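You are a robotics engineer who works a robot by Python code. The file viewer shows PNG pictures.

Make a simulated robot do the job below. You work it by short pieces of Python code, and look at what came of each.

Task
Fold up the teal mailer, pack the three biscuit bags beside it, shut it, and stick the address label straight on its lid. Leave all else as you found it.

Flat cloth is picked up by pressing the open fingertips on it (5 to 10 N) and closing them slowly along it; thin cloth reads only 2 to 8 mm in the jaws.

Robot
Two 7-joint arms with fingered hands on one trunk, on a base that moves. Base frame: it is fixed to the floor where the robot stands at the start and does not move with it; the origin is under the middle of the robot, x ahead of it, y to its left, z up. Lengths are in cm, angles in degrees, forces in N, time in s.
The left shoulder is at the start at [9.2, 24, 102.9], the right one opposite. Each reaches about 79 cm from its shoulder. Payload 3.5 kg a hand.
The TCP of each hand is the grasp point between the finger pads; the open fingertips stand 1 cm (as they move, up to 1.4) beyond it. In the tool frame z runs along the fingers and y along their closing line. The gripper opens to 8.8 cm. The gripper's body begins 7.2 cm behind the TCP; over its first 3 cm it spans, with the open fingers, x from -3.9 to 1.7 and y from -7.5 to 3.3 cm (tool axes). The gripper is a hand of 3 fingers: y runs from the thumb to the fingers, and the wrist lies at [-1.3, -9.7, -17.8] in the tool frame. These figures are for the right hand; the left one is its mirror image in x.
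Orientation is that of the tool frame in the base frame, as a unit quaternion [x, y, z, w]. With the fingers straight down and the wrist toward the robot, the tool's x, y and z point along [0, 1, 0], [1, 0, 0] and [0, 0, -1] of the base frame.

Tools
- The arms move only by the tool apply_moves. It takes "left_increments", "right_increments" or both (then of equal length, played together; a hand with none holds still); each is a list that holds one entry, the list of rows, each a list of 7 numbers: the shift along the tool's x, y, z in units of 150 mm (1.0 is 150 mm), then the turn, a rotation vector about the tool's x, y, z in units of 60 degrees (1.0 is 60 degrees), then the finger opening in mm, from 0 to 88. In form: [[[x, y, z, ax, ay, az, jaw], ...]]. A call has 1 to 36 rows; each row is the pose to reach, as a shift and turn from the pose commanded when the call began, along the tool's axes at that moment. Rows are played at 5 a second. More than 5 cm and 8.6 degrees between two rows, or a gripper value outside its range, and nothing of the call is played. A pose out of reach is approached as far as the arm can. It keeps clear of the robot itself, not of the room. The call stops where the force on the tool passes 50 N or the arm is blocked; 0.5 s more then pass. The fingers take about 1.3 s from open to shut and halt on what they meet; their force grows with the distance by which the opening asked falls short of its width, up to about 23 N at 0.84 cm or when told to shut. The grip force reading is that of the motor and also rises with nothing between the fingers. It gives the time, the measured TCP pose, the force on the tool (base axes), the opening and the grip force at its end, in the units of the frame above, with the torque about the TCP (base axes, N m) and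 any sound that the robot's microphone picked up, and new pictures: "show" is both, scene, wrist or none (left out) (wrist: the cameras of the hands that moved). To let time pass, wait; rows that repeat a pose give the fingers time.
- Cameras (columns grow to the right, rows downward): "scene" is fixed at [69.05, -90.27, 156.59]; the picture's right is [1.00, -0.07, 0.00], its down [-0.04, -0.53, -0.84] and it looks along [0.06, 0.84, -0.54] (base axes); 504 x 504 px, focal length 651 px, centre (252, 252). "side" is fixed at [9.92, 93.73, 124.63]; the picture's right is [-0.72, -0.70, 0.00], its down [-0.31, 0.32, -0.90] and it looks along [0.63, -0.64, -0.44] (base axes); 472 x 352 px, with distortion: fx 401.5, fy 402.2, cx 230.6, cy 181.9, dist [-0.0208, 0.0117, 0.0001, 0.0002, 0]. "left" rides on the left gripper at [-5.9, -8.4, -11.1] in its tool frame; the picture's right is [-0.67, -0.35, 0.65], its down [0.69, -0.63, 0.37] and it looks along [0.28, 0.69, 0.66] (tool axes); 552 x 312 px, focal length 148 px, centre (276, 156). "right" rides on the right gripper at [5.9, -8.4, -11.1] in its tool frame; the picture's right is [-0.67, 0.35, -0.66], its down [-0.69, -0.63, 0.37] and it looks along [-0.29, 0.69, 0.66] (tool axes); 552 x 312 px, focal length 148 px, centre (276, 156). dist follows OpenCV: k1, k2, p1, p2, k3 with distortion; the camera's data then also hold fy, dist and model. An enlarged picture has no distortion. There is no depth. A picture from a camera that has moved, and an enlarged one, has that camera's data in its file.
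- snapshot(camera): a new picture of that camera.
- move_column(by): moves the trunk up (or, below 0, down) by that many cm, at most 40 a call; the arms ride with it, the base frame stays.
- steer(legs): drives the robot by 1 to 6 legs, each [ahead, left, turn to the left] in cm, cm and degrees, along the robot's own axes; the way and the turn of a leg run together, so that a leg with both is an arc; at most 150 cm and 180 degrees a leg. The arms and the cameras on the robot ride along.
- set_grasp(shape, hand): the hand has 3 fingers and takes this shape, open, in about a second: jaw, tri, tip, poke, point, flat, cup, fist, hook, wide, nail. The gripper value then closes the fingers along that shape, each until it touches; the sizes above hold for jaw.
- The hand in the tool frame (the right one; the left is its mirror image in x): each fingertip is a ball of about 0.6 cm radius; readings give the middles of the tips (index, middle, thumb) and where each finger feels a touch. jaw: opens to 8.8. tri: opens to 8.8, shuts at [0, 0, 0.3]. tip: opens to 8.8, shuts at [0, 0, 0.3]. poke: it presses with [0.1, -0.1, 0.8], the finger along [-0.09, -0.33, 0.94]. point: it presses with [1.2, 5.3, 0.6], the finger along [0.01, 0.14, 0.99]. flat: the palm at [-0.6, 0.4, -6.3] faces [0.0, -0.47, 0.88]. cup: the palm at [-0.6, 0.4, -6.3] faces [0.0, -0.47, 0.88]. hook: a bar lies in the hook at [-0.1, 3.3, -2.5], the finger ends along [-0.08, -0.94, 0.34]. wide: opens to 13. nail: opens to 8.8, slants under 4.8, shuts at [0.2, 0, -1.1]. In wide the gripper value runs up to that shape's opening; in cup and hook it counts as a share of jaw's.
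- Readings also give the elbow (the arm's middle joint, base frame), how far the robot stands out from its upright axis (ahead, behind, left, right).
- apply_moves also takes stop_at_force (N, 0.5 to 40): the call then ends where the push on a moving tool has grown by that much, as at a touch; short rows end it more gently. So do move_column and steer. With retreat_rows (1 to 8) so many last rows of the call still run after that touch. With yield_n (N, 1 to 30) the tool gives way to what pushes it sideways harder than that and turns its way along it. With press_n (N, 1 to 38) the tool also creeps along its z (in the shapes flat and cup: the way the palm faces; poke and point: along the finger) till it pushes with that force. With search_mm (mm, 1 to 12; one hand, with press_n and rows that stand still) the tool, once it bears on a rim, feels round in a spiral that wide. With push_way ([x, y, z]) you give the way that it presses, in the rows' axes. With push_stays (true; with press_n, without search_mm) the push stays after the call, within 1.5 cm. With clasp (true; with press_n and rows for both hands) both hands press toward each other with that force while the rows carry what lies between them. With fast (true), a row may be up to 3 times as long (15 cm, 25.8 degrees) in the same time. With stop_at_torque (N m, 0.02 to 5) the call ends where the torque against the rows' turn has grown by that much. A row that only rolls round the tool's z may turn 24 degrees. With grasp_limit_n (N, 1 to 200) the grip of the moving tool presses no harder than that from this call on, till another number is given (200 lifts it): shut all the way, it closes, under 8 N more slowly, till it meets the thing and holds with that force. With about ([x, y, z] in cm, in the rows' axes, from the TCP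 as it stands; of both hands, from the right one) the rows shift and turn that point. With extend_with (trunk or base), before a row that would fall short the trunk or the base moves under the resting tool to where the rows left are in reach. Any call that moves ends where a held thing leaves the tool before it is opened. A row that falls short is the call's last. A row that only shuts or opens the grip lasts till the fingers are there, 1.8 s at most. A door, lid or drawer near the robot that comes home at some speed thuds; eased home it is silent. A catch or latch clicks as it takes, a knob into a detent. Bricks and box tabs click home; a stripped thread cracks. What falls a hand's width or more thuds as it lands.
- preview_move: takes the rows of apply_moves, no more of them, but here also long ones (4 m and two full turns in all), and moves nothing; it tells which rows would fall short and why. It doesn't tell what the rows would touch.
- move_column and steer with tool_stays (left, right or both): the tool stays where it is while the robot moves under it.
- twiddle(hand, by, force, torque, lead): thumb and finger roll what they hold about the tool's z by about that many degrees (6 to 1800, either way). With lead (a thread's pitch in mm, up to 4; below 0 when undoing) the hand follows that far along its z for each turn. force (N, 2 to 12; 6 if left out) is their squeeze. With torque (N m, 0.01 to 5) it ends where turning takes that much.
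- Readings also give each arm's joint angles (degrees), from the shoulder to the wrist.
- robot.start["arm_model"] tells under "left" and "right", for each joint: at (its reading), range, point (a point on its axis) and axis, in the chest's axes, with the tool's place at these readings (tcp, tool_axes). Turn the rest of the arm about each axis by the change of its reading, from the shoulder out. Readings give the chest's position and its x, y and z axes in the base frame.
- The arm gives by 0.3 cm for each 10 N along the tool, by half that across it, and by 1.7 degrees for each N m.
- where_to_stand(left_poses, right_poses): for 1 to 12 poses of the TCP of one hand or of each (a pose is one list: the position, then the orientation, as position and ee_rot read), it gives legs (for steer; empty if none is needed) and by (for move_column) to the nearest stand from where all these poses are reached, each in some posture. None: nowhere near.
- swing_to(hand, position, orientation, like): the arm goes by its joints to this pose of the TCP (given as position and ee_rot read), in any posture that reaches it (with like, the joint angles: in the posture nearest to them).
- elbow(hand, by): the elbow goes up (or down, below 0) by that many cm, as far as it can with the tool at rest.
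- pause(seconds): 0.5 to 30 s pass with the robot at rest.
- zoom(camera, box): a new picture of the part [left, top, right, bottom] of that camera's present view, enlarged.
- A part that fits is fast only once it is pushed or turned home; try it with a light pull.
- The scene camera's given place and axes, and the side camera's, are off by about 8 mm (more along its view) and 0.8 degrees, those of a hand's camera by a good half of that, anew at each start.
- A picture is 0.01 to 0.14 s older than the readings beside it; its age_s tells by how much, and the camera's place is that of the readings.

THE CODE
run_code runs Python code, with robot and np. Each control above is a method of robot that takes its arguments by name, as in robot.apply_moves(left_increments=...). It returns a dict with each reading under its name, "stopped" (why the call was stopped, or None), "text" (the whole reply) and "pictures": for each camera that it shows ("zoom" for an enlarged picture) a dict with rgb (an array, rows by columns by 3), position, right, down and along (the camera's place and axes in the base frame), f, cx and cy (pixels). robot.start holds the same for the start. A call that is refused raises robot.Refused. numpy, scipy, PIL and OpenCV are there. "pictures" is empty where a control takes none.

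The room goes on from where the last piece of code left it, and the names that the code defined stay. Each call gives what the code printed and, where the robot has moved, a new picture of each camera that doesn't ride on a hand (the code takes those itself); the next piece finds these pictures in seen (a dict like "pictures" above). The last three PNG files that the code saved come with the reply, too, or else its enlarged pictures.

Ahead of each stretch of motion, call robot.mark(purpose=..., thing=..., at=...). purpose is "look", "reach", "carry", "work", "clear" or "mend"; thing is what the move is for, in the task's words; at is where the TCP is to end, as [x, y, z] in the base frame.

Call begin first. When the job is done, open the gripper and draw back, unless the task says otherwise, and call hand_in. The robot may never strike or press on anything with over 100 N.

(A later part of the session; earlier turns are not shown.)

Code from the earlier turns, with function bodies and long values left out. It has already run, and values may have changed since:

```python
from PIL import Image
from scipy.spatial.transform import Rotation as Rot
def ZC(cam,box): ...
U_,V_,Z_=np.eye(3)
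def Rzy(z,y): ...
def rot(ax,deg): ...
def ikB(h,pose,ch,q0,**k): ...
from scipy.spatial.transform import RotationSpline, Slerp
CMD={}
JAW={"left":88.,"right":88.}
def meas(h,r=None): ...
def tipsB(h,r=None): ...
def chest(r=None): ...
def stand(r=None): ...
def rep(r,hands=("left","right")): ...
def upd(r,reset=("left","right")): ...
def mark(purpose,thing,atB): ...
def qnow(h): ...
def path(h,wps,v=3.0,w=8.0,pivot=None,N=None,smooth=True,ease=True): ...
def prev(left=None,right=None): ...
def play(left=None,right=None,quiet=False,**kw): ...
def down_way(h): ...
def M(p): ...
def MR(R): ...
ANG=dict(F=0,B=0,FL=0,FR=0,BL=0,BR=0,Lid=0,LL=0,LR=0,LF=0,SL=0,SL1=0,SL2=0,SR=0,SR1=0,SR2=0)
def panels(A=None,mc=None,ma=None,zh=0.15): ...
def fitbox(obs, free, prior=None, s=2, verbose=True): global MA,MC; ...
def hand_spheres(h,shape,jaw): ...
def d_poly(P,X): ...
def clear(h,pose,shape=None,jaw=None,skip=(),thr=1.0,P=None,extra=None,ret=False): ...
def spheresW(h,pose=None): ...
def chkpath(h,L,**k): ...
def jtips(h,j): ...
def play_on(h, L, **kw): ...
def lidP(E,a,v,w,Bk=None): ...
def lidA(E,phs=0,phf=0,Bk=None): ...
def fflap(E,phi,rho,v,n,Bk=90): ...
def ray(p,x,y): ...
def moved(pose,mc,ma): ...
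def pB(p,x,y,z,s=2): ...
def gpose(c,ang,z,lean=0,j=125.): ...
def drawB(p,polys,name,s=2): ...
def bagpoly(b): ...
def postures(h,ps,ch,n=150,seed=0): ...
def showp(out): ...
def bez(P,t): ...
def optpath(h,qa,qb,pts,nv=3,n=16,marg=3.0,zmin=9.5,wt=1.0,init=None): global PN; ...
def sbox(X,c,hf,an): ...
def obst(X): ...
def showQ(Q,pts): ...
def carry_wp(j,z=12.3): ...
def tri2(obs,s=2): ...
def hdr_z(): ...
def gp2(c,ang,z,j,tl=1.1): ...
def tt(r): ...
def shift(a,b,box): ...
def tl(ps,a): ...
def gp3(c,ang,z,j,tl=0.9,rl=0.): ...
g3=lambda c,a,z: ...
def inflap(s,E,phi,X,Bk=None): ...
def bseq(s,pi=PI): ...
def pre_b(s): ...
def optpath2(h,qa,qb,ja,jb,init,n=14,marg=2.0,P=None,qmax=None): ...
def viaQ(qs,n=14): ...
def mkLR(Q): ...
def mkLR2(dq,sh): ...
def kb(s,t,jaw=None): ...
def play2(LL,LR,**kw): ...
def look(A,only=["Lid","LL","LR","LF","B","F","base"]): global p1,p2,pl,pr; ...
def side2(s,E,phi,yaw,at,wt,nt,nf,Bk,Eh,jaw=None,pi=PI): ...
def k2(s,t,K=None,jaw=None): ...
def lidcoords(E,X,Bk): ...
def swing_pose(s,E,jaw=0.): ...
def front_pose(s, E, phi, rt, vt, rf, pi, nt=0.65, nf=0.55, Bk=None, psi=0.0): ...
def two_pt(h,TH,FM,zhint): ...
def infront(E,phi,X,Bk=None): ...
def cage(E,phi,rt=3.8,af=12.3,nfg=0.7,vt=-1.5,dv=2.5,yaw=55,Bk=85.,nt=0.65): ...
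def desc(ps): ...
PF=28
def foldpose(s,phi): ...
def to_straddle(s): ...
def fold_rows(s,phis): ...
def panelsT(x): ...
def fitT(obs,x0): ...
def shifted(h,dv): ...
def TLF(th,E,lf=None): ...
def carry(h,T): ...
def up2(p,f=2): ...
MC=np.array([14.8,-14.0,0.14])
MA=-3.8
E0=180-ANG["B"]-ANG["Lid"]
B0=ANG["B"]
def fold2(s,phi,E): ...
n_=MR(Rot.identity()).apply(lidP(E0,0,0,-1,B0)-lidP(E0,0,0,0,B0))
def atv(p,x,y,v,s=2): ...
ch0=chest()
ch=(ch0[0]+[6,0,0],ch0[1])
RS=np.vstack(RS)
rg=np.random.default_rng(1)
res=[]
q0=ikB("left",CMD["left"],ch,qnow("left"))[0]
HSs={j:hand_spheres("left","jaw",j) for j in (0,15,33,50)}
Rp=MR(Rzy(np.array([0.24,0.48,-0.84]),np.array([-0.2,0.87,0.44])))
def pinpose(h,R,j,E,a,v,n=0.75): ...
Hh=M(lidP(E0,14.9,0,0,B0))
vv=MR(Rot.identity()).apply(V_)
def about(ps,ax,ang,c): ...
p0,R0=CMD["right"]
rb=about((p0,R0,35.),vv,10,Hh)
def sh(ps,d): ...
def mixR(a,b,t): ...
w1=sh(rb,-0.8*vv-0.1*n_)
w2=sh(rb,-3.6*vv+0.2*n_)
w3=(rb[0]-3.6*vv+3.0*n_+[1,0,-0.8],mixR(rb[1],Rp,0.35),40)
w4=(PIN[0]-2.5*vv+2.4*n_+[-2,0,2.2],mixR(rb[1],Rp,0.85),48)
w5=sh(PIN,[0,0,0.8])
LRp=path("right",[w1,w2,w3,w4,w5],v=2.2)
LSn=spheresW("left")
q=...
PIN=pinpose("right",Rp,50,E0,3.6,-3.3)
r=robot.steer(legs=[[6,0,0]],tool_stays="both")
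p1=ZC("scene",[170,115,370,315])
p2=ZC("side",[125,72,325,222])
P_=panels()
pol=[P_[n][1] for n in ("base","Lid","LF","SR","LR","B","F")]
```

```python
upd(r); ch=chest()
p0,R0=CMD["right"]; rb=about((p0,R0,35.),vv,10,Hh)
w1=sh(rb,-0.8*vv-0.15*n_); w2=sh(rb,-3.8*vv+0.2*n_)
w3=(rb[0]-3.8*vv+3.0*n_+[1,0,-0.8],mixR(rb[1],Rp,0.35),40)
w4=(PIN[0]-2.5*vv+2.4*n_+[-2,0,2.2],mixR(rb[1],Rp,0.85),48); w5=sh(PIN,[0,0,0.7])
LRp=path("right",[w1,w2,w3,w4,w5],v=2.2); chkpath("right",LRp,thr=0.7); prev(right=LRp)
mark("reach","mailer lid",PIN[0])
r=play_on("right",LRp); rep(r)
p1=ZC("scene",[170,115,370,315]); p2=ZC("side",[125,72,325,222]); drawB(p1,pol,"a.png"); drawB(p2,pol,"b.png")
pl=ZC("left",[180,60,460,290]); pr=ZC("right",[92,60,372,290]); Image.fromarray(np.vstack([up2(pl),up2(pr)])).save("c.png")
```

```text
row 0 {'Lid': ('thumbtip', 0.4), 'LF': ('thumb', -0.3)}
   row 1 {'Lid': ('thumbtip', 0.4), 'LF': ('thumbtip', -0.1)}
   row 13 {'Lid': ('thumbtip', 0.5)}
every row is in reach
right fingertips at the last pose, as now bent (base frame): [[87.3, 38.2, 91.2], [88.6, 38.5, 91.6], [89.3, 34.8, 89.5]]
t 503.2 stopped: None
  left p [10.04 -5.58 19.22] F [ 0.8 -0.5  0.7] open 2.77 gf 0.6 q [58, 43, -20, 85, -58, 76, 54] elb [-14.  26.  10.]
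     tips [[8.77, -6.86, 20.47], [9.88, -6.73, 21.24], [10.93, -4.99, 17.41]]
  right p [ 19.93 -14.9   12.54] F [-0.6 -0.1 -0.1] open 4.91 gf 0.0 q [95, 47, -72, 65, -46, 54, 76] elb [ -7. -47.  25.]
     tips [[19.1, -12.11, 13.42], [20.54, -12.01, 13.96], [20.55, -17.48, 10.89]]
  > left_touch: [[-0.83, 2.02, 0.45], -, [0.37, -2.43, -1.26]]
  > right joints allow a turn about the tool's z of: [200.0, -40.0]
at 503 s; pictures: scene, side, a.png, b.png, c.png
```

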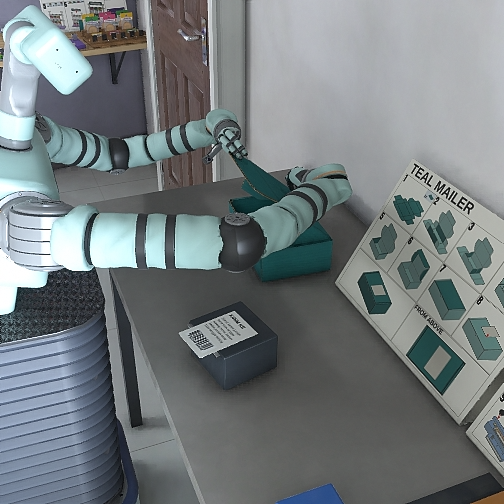

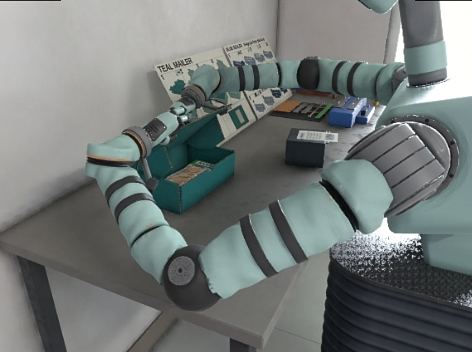

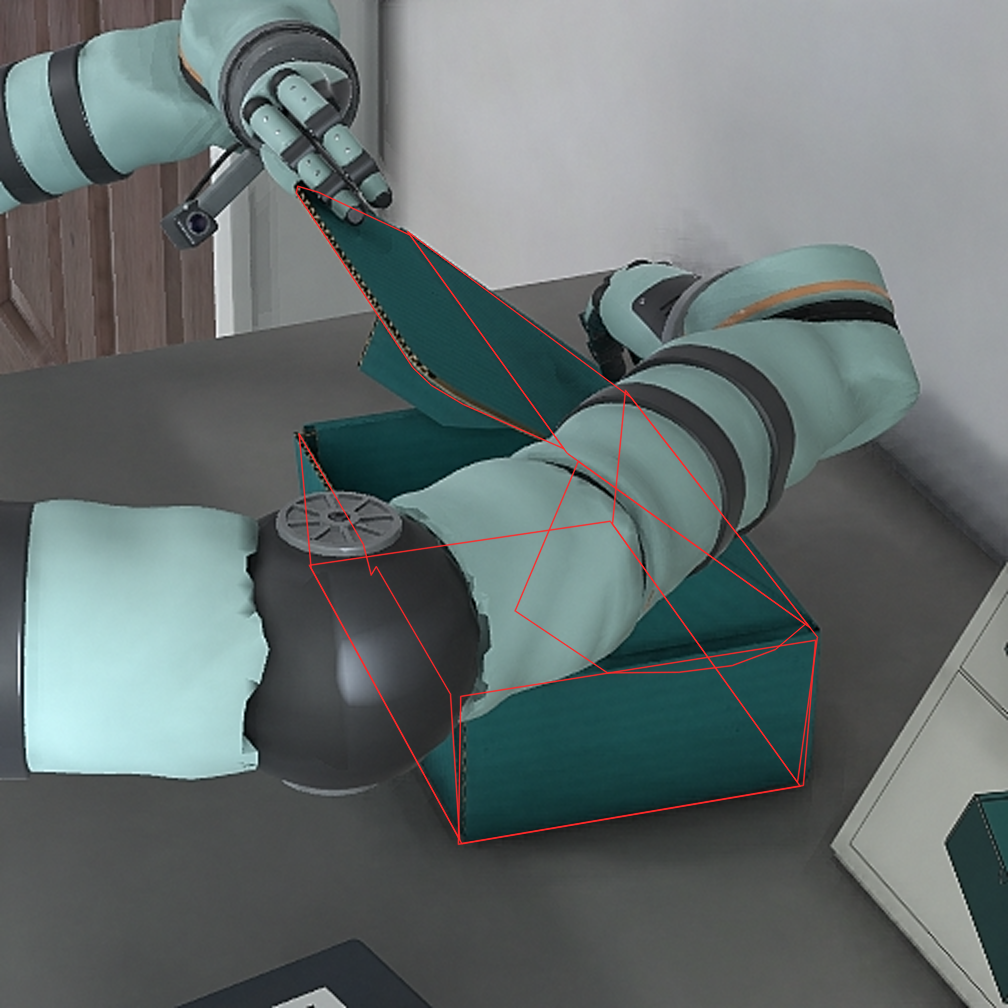

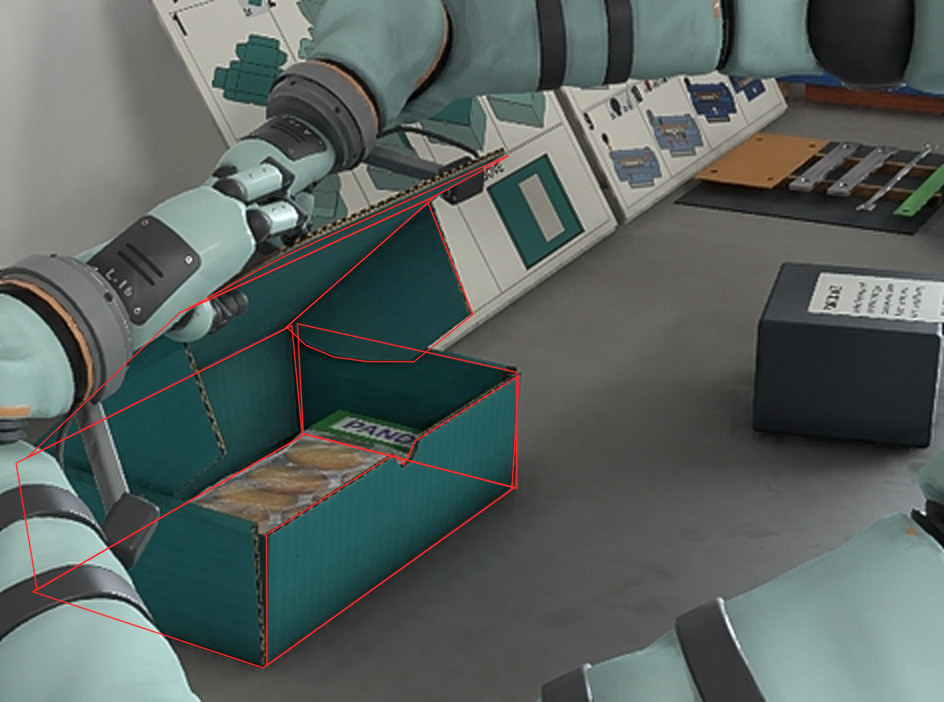

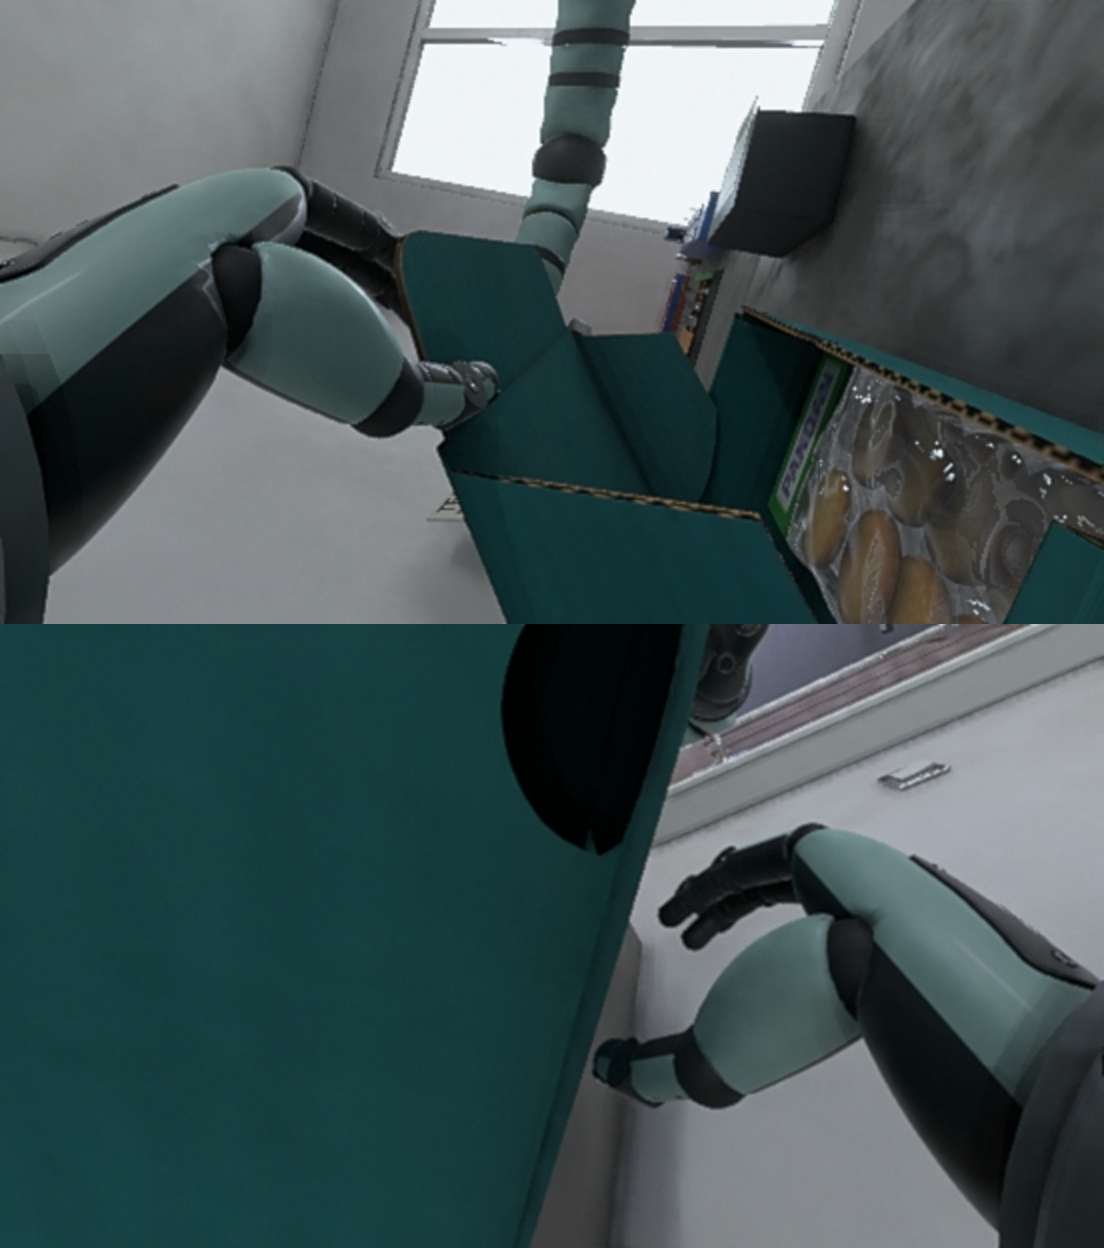

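```python
def fold3(phi,E): return front_pose(1,E,phi,0.9+phi*0.012,8.7,4.5+phi*0.01,PF,nt=0.6,nf=0.4,psi=np.interp(phi,[0,90],[-8,-3]))
Ef=lambda phi: np.interp(phi,[10,35,90],[E0,E0-2,E0+1])
mark("work","mailer lid",PIN[0])
r=play(right=[CMD["right"]+(JAW["right"],)]*3,press_n=8,push_way=down_way("right"),push_stays=True); print(lidcoords(E0,tipsB("right")[2],B0).round(2))
if not r["stopped"]:
    LF1=path("left",[fold3(ph,Ef(ph)) for ph in (20,30,40,52)],v=1.0,w=4.5); print(len(LF1),[round(x[2]) for x in LF1])
    mark("work","mailer front flap",LF1[-1][0])
    r=play_on("left",LF1); rep(r)
P_=panels(lidA(Ef(52),87,50,B0)); pol=[P_[n][1] for n in ("base","Lid","LF","SR","LR","B","F")]
p1=ZC("scene",[170,115,370,315]); p2=ZC("side",[125,72,325,222]); drawB(p1,pol,"a.png"); drawB(p2,pol,"b.png")
pl=ZC("left",[180,60,460,290]); pr=ZC("right",[92,60,372,290]); Image.fromarray(np.vstack([up2(pl),up2(pr)])).save("c.png")
```

```text
t 504.3 stopped: None
  right p [ 19.91 -14.74  11.85] F [0.5 0.3 4.7] open 4.82 gf 0.0 q [94, 47, -72, 65, -46, 54, 75] elb [ -7. -47.  25.]
     tips [[19.07, -11.94, 12.71], [20.51, -11.85, 13.26], [20.64, -17.32, 10.51]]
  > left_mean force: [0.6, 0.13, 0.02]
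  > left_touch: [[-0.81, 2.04, 0.49], -, [0.38, -2.57, -1.33]]
  > right_mean force: [1.04, 0.13, 2.22]
  > right_still pressing with: 8
  > right_touch: [-, -, [0.04, -3.43, 0.92]]
  > right joints allow a turn about the tool's z of: [200.0, -40.0]
[ 3.48 -2.98 -1.07]
12 [33, 33, 32, 32, 32, 32, 32, 31, 31, 31, 31, 31]
t 507.2 stopped: None
  left p [ 8.42 -5.61 16.61] F [-0.3  0.6 -2.6] open 2.94 gf 0.0 q [54, 41, -18, 88, -66, 86, 4] elb [-15.  26.   8.]
     tips [[6.57, -6.96, 16.53], [6.75, -6.7, 17.88], [10.59, -4.93, 16.1]]
  right p [ 19.89 -14.69  11.29] F [ 2.8 -0.1  9.2] open 5.03 gf 0.0 q [94, 46, -72, 65, -46, 54, 75] elb [ -7. -47.  25.]
     tips [[19.05, -11.89, 12.13], [20.49, -11.79, 12.69], [20.51, -17.22, 9.74]]
  > left_touch: [[-0.85, 2.04, 0.44], -, [0.31, -2.29, -0.22]]
  > right_still pressing with: 8
  > right_touch: [-, -, [0.21, -3.45, 1.0]]
  > left joints allow a turn about the tool's z of: [150.0, -220.0]
at 507 s; pictures: scene, side, a.png, b.png, c.png
```

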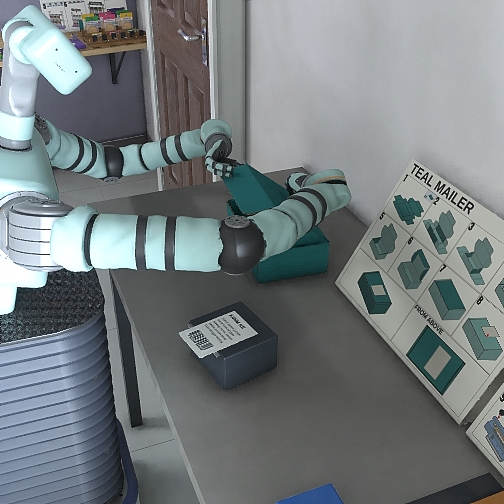

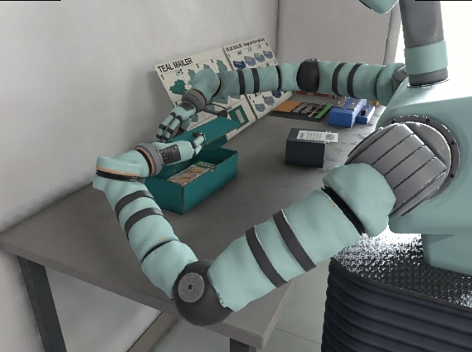

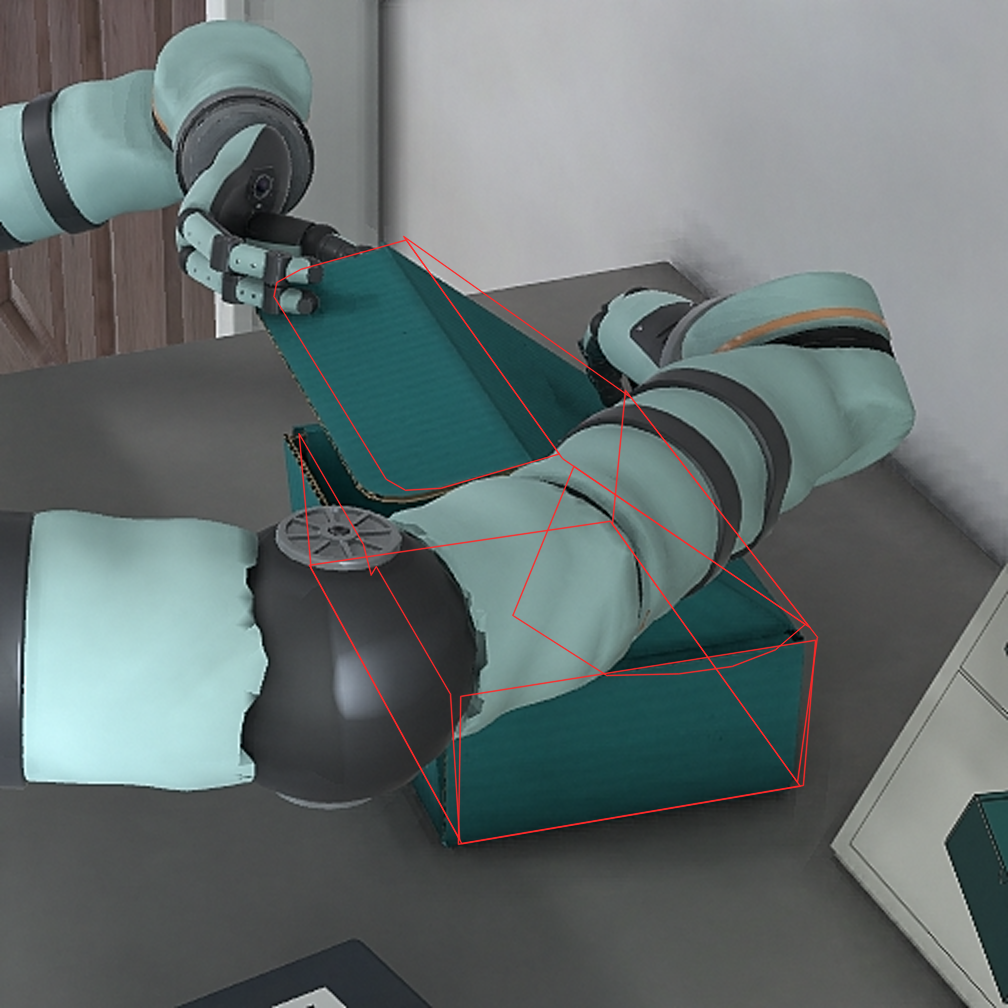

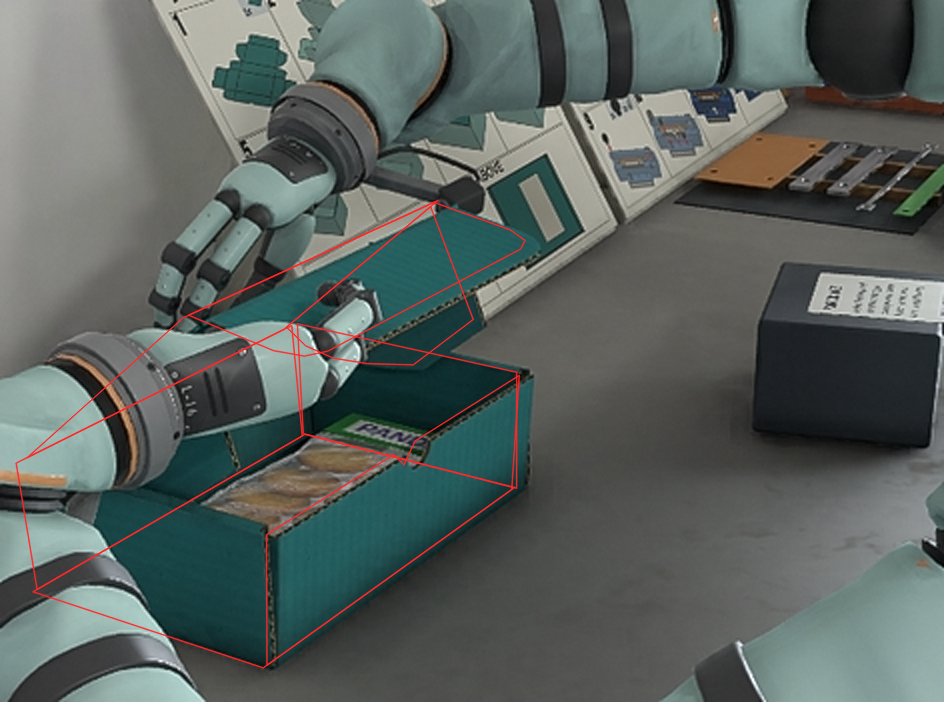

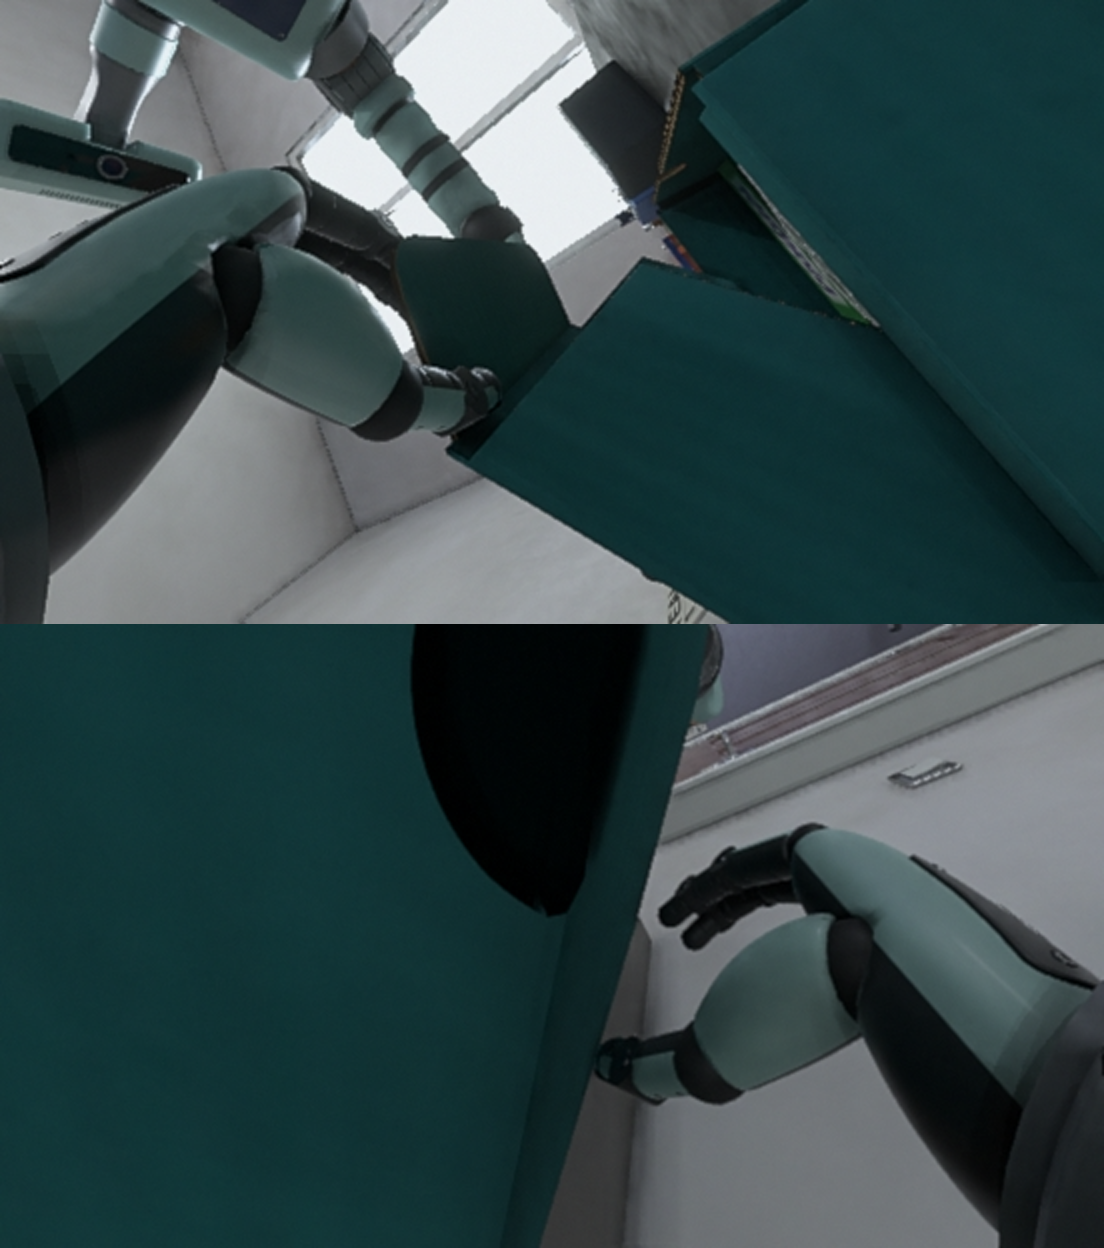

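```python
MC[2]=0.14; ANG.update(LF=45,Lid=55)
obs=[(p1,443,845,"SR",-7.75,-12),(p1,787,786,"SR",7.75,-12),(p1,802,640,"SR",7.75,-19.3),(p1,286,433,"F",-14.9,11.7),(p1,387,246,"Lid",29.75,10.9),(p1,257,311,"LF",36.45,8.7),(p1,360,485,"LF",36.45,-8.7),
(p2,533,375,"F",-14.9,-11.7),(p2,529,485,"base",-7.6,-12),(p2,486,323,"LR",26.9,-17.3),(p2,238,468,"LL",26.9,17.3),(p2,266,531,"SL",-7.75,19.3),(p2,270,670,"SL",-7.75,12)]
fitbox(obs,["u","v","a","B","Lid","F","LF"]); MC[2]=0
E0=180-ANG["B"]-ANG["Lid"]; B0=ANG["B"]; print(MC,MA,E0,B0)
Ti=np.linalg.inv(panels()["LF"][0]); print([(Ti@np.r_[t,1])[:3].round(2).tolist() for t in tipsB("left")])
ch=chest(); q=qnow("left")
for phi in (45,52,60,70,80,90,97):
    ps=front_pose(1,E0,phi,0.9+phi*0.014,8.7,4.5+phi*0.01,PF,nt=0.6,nf=0.4,psi=np.interp(phi,[0,90],[-8,-3])); q,e,J=ikB("left",ps[:2],ch,q)
    print(phi,ps[0].round(2),round(ps[2],1),round(np.degrees((ps[1]*CMD["left"][1].inv()).magnitude()),1),np.round(q).astype(int),round(e,2),J[3].round(1),clear("left",ps,P=panels(lidA(E0,87,phi,B0)),thr=1.0))
print(CMD["left"][0])
```

```text
{'u': np.float64(14.14), 'v': np.float64(-14.05), 'a': np.float64(-4.31), 'B': np.float64(87.69), 'Lid': np.float64(53.17), 'F': np.float64(85.06), 'LF': np.float64(49.72)} res cm [0.05 0.15 0.11 0.03 0.12 0.22 0.23 0.05 0.19 0.17 0.13 0.16 0.22]
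[ 14.14181924 -14.05014832   0.        ] -4.308293720603359 39.13412172409435 87.69232681850386
[[34.14, 6.51, -0.39], [33.73, 6.78, -1.7], [30.43, 8.83, 0.74]]
45 [ 7.66 -5.67 16.63] 30.4 5.6 [ 53  41 -18  88 -65  85   9] 0.02 [-15.6  26.2   8.5] {'Lid': ('thumbtip', 0.9), 'LF': ('indextip', -0.4)}
52 [ 7.63 -5.65 16.19] 30.1 1.2 [ 53  41 -18  88 -66  87   1] 0.0 [-15.7  26.2   8.4] {'Lid': ('thumbtip', 1.0), 'LF': ('indextip', -0.4), 'LL': ('thumb', 1.0)}
60 [ 7.66 -5.65 15.69] 29.7 8.7 [ 53  41 -19  88 -68  88  -7] 0.0 [-15.7  26.2   8.4] {'LF': ('indextip', -0.4), 'LL': ('thumb', 0.8)}
70 [ 7.8  -5.65 15.05] 29.3 18.2 [ 53  41 -19  87 -70  90 -17] 0.0 [-15.7  26.1   8.3] {'LF': ('indextip', -0.4), 'LL': ('thumb', 0.6)}
80 [ 8.06 -5.66 14.42] 28.9 27.7 [ 53  41 -20  87 -73  90 -27] 0.0 [-15.7  26.1   8.3] {'LF': ('indextip', -0.4), 'LL': ('thumb', 0.3)}
90 [ 8.44 -5.67 13.84] 28.5 37.2 [ 53  41 -20  86 -75  91 -37] 0.0 [-15.7  26.    8.3] {'LF': ('thumb', -0.4), 'LL': ('thumb', -0.0)}
97 [ 8.77 -5.69 13.47] 28.2 44.0 [ 53  41 -20  85 -76  91 -44] 0.0 [-15.6  25.8   8.2] {'LF': ('thumb', -0.4), 'LL': ('thumb', -0.3)}
[ 8.53178196 -5.67846487 16.62621284]
at 507 s; pictures: none, as the robot has not moved
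```

```python
Hh=M(lidP(E0,14.9,0,0,B0)); vv=MR(Rot.identity()).apply(V_)
cur=meas("left")+(29.5,)
for dphi in (0,10,15,20,25,30,35):
    ps=about(cur,vv,-dphi,Hh); phi=49.7+dphi
    A,nm=hand_spheres("left","jaw",29.5); C=ps[0]+ps[1].apply(A[:,:3]); P_=panels(lidA(E0,87,phi,B0))
    print(round(phi),{n:round(float((d_poly(C,P_[n][1])-A[:,3])[np.char.startswith(nm,"thumb")].min()),2) for n in ("LL","Lid","LF")})
pl=ZC("left",[250,175,320,245]); im=up2(pl); Image.fromarray((255*(im/255.)**0.55).astype(np.uint8)).save("c.png")
```

```text
50 {'LL': 0.4, 'Lid': 0.14, 'LF': -0.45}
60 {'LL': 0.22, 'Lid': 0.14, 'LF': -0.45}
65 {'LL': 0.12, 'Lid': 0.14, 'LF': -0.45}
70 {'LL': 0.02, 'Lid': 0.13, 'LF': -0.45}
75 {'LL': -0.08, 'Lid': 0.12, 'LF': -0.45}
80 {'LL': -0.19, 'Lid': 0.09, 'LF': -0.45}
85 {'LL': -0.29, 'Lid': 0.06, 'LF': -0.45}
at 507 s; pictures: c.png
```

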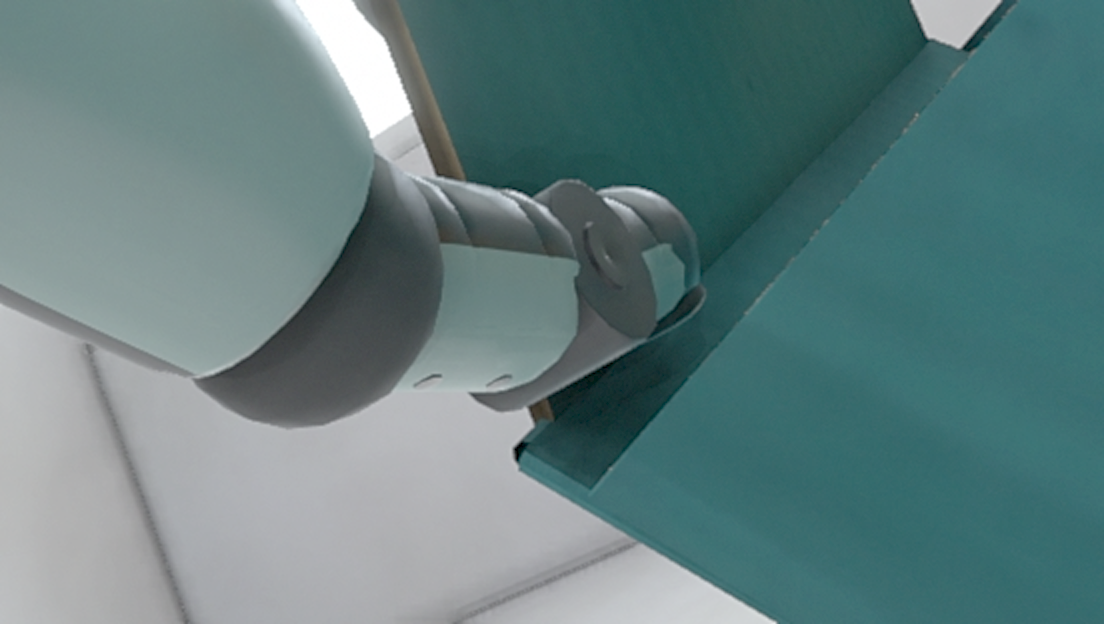

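```python
cur=CMD["left"]+(JAW["left"],)
def fdir(E,phi): return M(fflap(E,phi,1,0,0,B0))-M(fflap(E,phi,0,0,0,B0))
LF2=path("left",[sh(about(cur,vv,-d,Hh),fdir(E0,49.7+d)*0.3*d/38) for d in (10,20,30,38)],v=1.0,w=5.5); print(len(LF2))
mark("work","mailer front flap",LF2[-1][0])
r=play_on("left",LF2); rep(r)
P_=panels(lidA(E0,87,87,B0)); pol=[P_[n][1] for n in ("base","Lid","LF","SR","LR","B","F")]
p1=ZC("scene",[170,115,370,315]); p2=ZC("side",[125,72,325,222]); drawB(p1,pol,"a.png"); drawB(p2,pol,"b.png")
pl=ZC("left",[180,60,460,290]); im=up2(pl); Image.fromarray((255*(im/255.)**0.65).astype(np.uint8)).save("c.png")
```

```text
8
t 509.3 stopped: None
  left p [ 8.82 -5.58 14.84] F [-3.5  3.4  0.1] open 2.97 gf 0.1 q [53, 40, -20, 85, -72, 91, -37] elb [-15.  26.   8.]
     tips [[7.36, -6.79, 13.68], [6.71, -6.64, 14.89], [10.89, -4.96, 15.65]]
  right p [ 19.88 -14.77  11.05] F [ 2.6 -2.8  7.3] open 5.13 gf 0.0 q [94, 46, -72, 64, -46, 54, 74] elb [ -7. -47.  25.]
     tips [[18.99, -11.84, 11.99], [20.48, -11.87, 12.44], [20.34, -17.73, 9.38]]
  > left_touch: [[-0.76, 2.12, 0.5], -, [-0.33, -3.2, -1.18]]
  > right_still pressing with: 8
  > right_touch: [-, -, [0.26, -3.85, 0.92]]
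  > left joints allow a turn about the tool's z of: [330.0, -340.0]
at 509 s; pictures: scene, side, a.png, b.png, c.png
```

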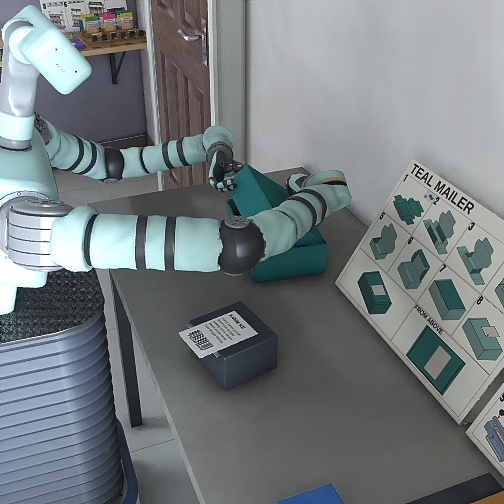

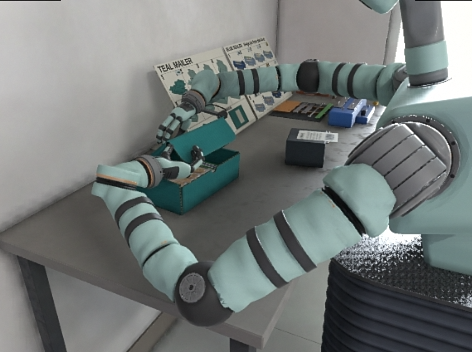

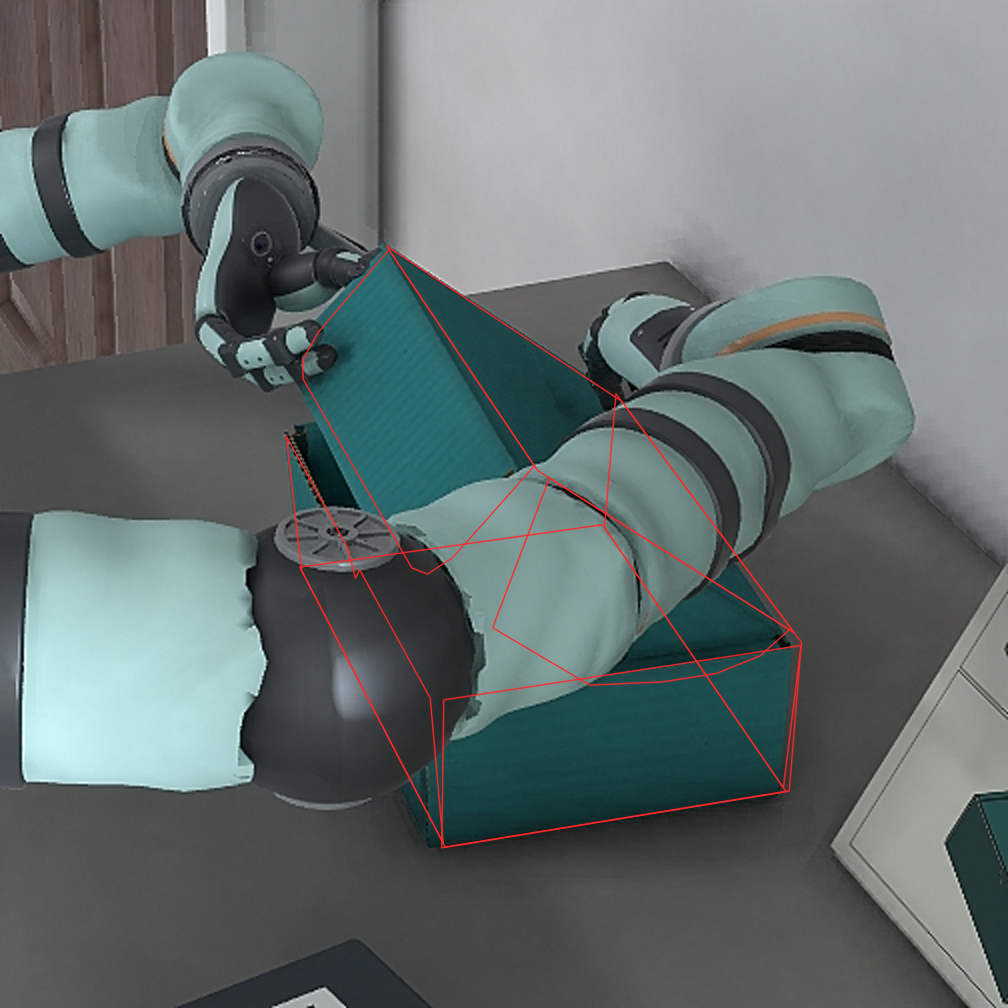

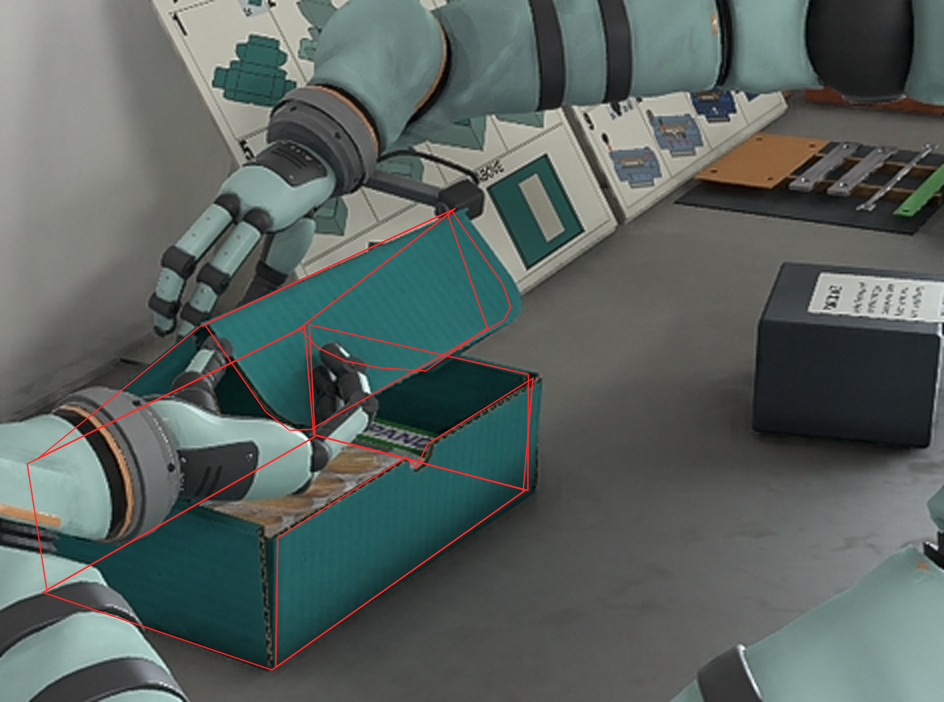

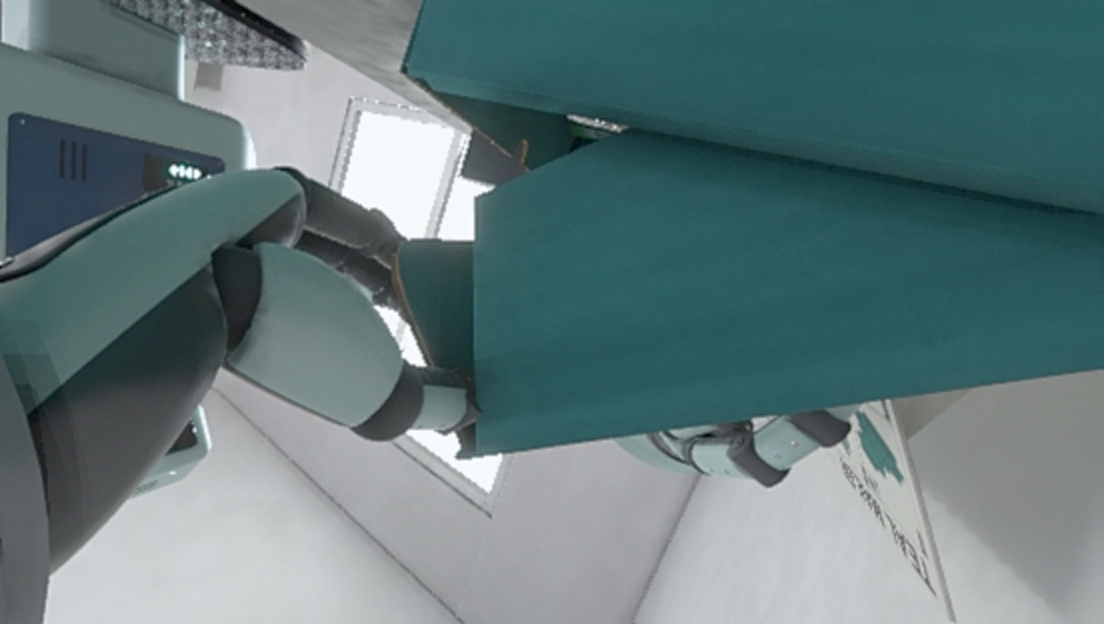

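```python
MC[2]=0.14; ANG.update(LF=85)
obs=[(p1,430,847,"SR",-7.75,-12),(p1,779,792,"SR",7.75,-12),(p1,793,646,"SR",7.75,-19.3),(p1,286,434,"F",-14.9,11.7),(p1,384,243,"Lid",29.75,10.9),(p1,516,470,"Lid",29.75,-10.9),
(p2,543,375,"F",-14.9,-11.7),(p2,538,487,"base",-7.6,-12),(p2,202,324,"Lid",29.75,10.9),(p2,521,305,"LF",36,-9.9),(p2,266,530,"SL",-7.75,19.3),(p2,270,667,"SL",-7.75,12)]
fitbox(obs,["u","v","a","B","Lid","F","LF"]); MC[2]=0
E0=180-ANG["B"]-ANG["Lid"]; B0=ANG["B"]; print(MC,MA,E0,B0)
Hh=M(lidP(E0,14.9,0,0,B0)); vv=MR(Rot.identity()).apply(V_)
cur=CMD["left"]+(JAW["left"],)
wl=[about(cur,vv,d,Hh) for d in (15,30,45)]
e1=about(cur,vv,53,Hh); wl+=[sh(e1,vv*0.5+[0,0,-0.15]),sh(e1,vv*3.5+[0,0,-0.25]),sh(e1,vv*8+[0,0,-0.2])]
LW=path("left",wl,v=2.2,w=7.5); print(len(LW),LW[-1][0].round(1))
chkpath("left",LW[6:],P=panels(lidA(E0,87,42,B0)),thr=0.5); prev(left=LW)
mark("clear","mailer front flap",LW[-1][0])
r=play_on("left",LW); rep(r)
P_=panels(lidA(E0,87,42,B0)); pol=[P_[n][1] for n in ("base","Lid","LF","SR","LR","B","F")]
p1=ZC("scene",[170,115,370,315]); p2=ZC("side",[125,72,325,222]); drawB(p1,pol,"a.png"); drawB(p2,pol,"b.png")
```

```text
{'u': np.float64(13.88), 'v': np.float64(-14.25), 'a': np.float64(-5.92), 'B': np.float64(90.03), 'Lid': np.float64(50.49), 'F': np.float64(84.53), 'LF': np.float64(87.83)} res cm [0.07 0.18 0.17 0.04 0.04 0.13 0.19 0.22 0.09 0.08 0.21 0.14]
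[ 13.87672607 -14.25091224   0.        ] -5.915925049460038 39.4749013774619 90.03447214394933
12 [ 8.9  2.3 16.9]
   row 0 {'Lid': ('thumbtip', 0.3), 'LF': ('indextip', -0.5)}
   row 1 {'Lid': ('thumbtip', 0.4), 'LF': ('thumb', -0.2), 'LL': ('thumb', 0.5)}
   row 2 {'LF': ('indextip', -0.2)}
   row 3 {'LF': ('indextip', 0.4)}
every row is in reach
left fingertips at the last pose, as now bent (base frame): [[71.6, 48.1, 95.1], [72.2, 48.3, 96.4], [74.7, 50.9, 93.8]]
t 512.8 stopped: None
  left p [ 8.94  2.23 16.92] F [-1.5 -0.4 -0.5] open 3.09 gf 0.1 q [52, 50, -16, 83, -61, 96, 11] elb [-17.  30.  11.]
     tips [[7.14, 0.94, 17.24], [7.63, 1.06, 18.51], [11.02, 2.87, 15.99]]
  right p [ 19.97 -14.59  10.22] F [-0.5  0.  -0.6] open 4.94 gf 0.2 q [93, 46, -72, 64, -46, 54, 74] elb [ -7. -47.  24.]
     tips [[19.08, -11.67, 11.18], [20.57, -11.69, 11.63], [20.49, -17.35, 8.59]]
  > right_still pressing with: 8
  > left joints allow a turn about the tool's z of: [190.0, -280.0]
at 513 s; pictures: scene, side, a.png, b.png
```

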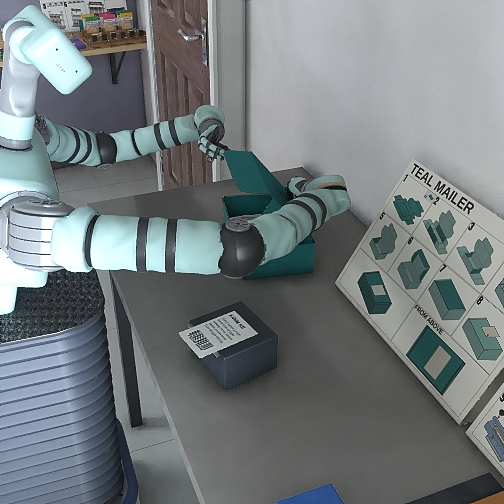

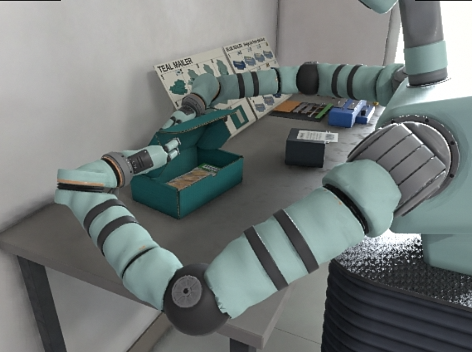

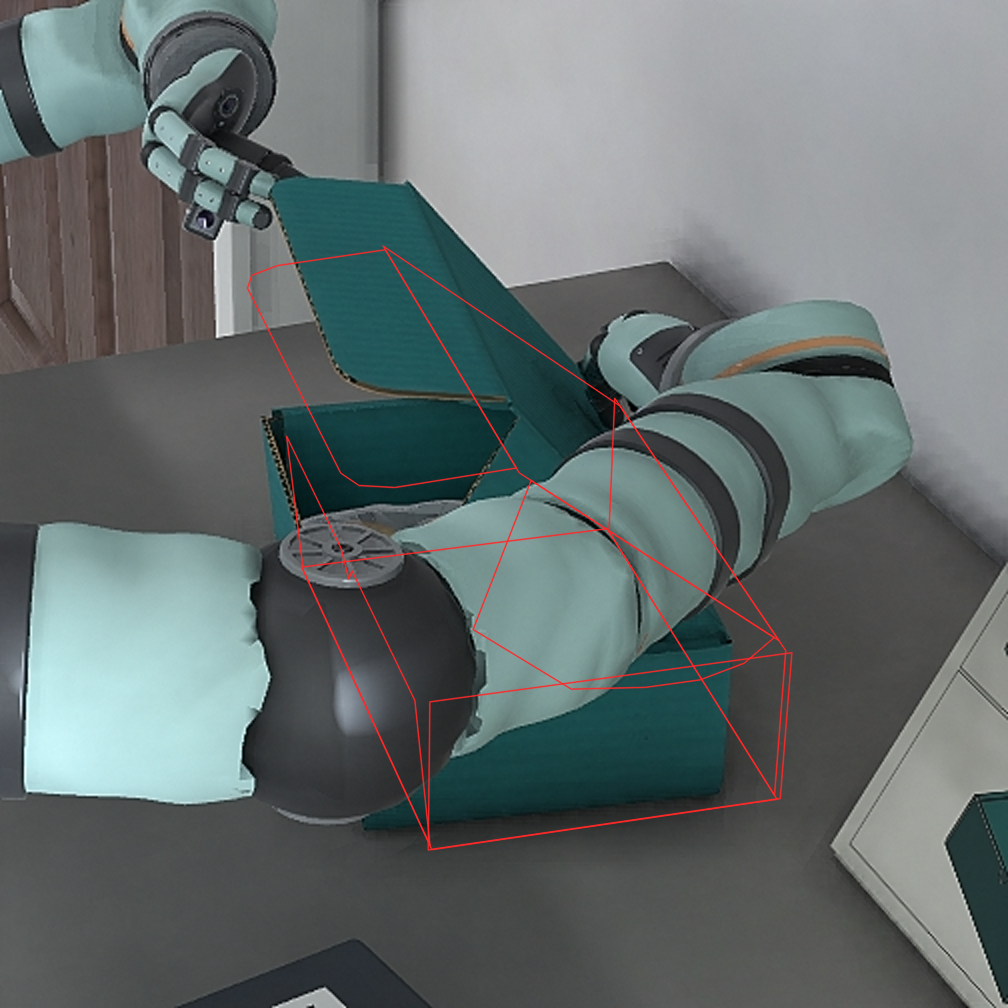

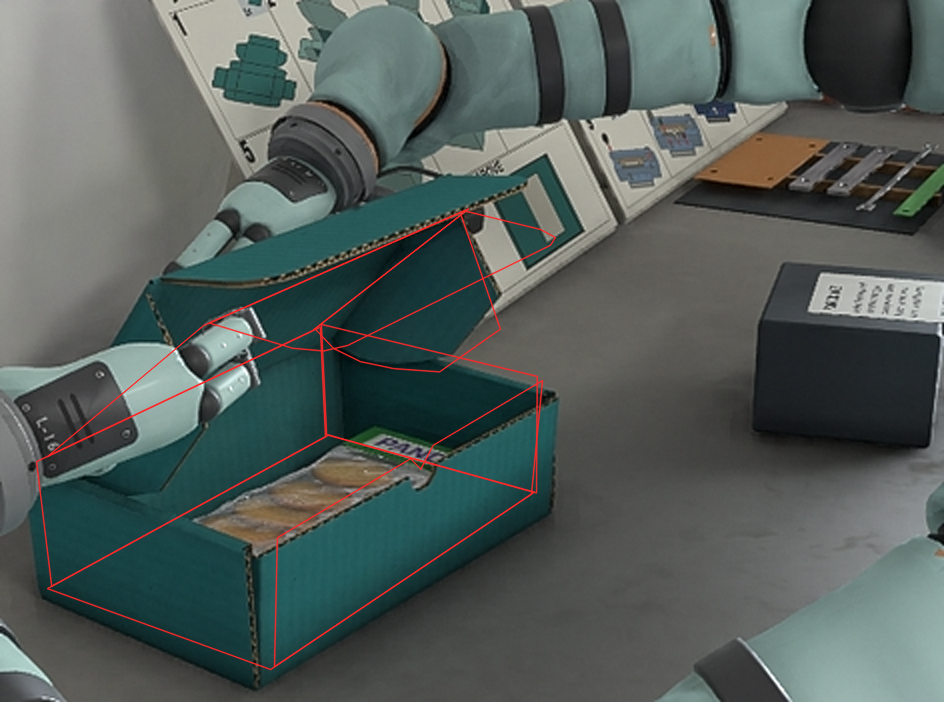

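```python
MC[2]=0.14; ANG.update(LF=38,Lid=42)
obs=[(p1,365,828,"SR",-7.75,-12),(p1,720,793,"SR",7.75,-12),(p1,731,645,"SR",7.75,-19.3),(p1,263,416,"F",-14.9,11.7),(p1,408,183,"Lid",29.75,10.9),(p1,512,403,"Lid",29.75,-10.9),(p1,272,186,"LF",36.45,8.7),(p1,335,362,"LF",36.45,-8.7),
(p2,557,393,"F",-14.9,-11.7),(p2,552,512,"base",-7.6,-12),(p2,150,280,"Lid",29.75,10.9),(p2,527,182,"LF",36.45,-8.7),(p2,248,548,"SL",-7.75,19.3),(p2,255,688,"SL",-7.75,12),(p2,42,596,"SL",7.75,12),(p2,500,289,"LR",26.9,-17.3),(p2,206,425,"LL",26.9,17.3),(p2,160,491,"LL",21.4,17.3)]
fitbox(obs,["u","v","a","B","Lid","F","LF","LL","LR"]); MC[2]=0
E0=180-ANG["B"]-ANG["Lid"]; B0=ANG["B"]; print(MC,MA,E0,B0)
P_=panels(); pol=[P_[n][1] for n in ("base","Lid","LF","SR","LR","B","F")]
drawB(p1,pol,"a.png"); drawB(p2,pol,"b.png")
print(clear("right",meas("right")+(50,),thr=3),clear("left",meas("left")+(30,),thr=4))
pl=ZC("left",[180,60,460,290]); pr=ZC("right",[92,60,372,290]); im=np.vstack([up2(pl),up2(pr)]); Image.fromarray((255*(im/255.)**0.65).astype(np.uint8)).save("c.png")
```

```text
{'u': np.float64(12.55), 'v': np.float64(-12.71), 'a': np.float64(-9.89), 'B': np.float64(89.83), 'Lid': np.float64(38.41), 'F': np.float64(85.0), 'LF': np.float64(41.67), 'LL': np.float64(85.77), 'LR': np.float64(87.72)} res cm [0.07 0.08 0.06 0.1  0.13 0.06 0.05 0.08 0.26 0.19 0.09 0.11 0.22 0.13
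 0.06 0.26 0.06 0.05]
[ 12.54821965 -12.71470454   0.        ] -9.890696109541112 51.766481775286 89.82657334902137
{'B': ('thumbtip', 0.8), 'Lid': ('indextip', 0.6), 'LR': ('cam', 2.2)} {'LF': ('middletip', 2.0), 'LL': ('thumbtip', 3.4)}
at 513 s; pictures: a.png, b.png, c.png
```

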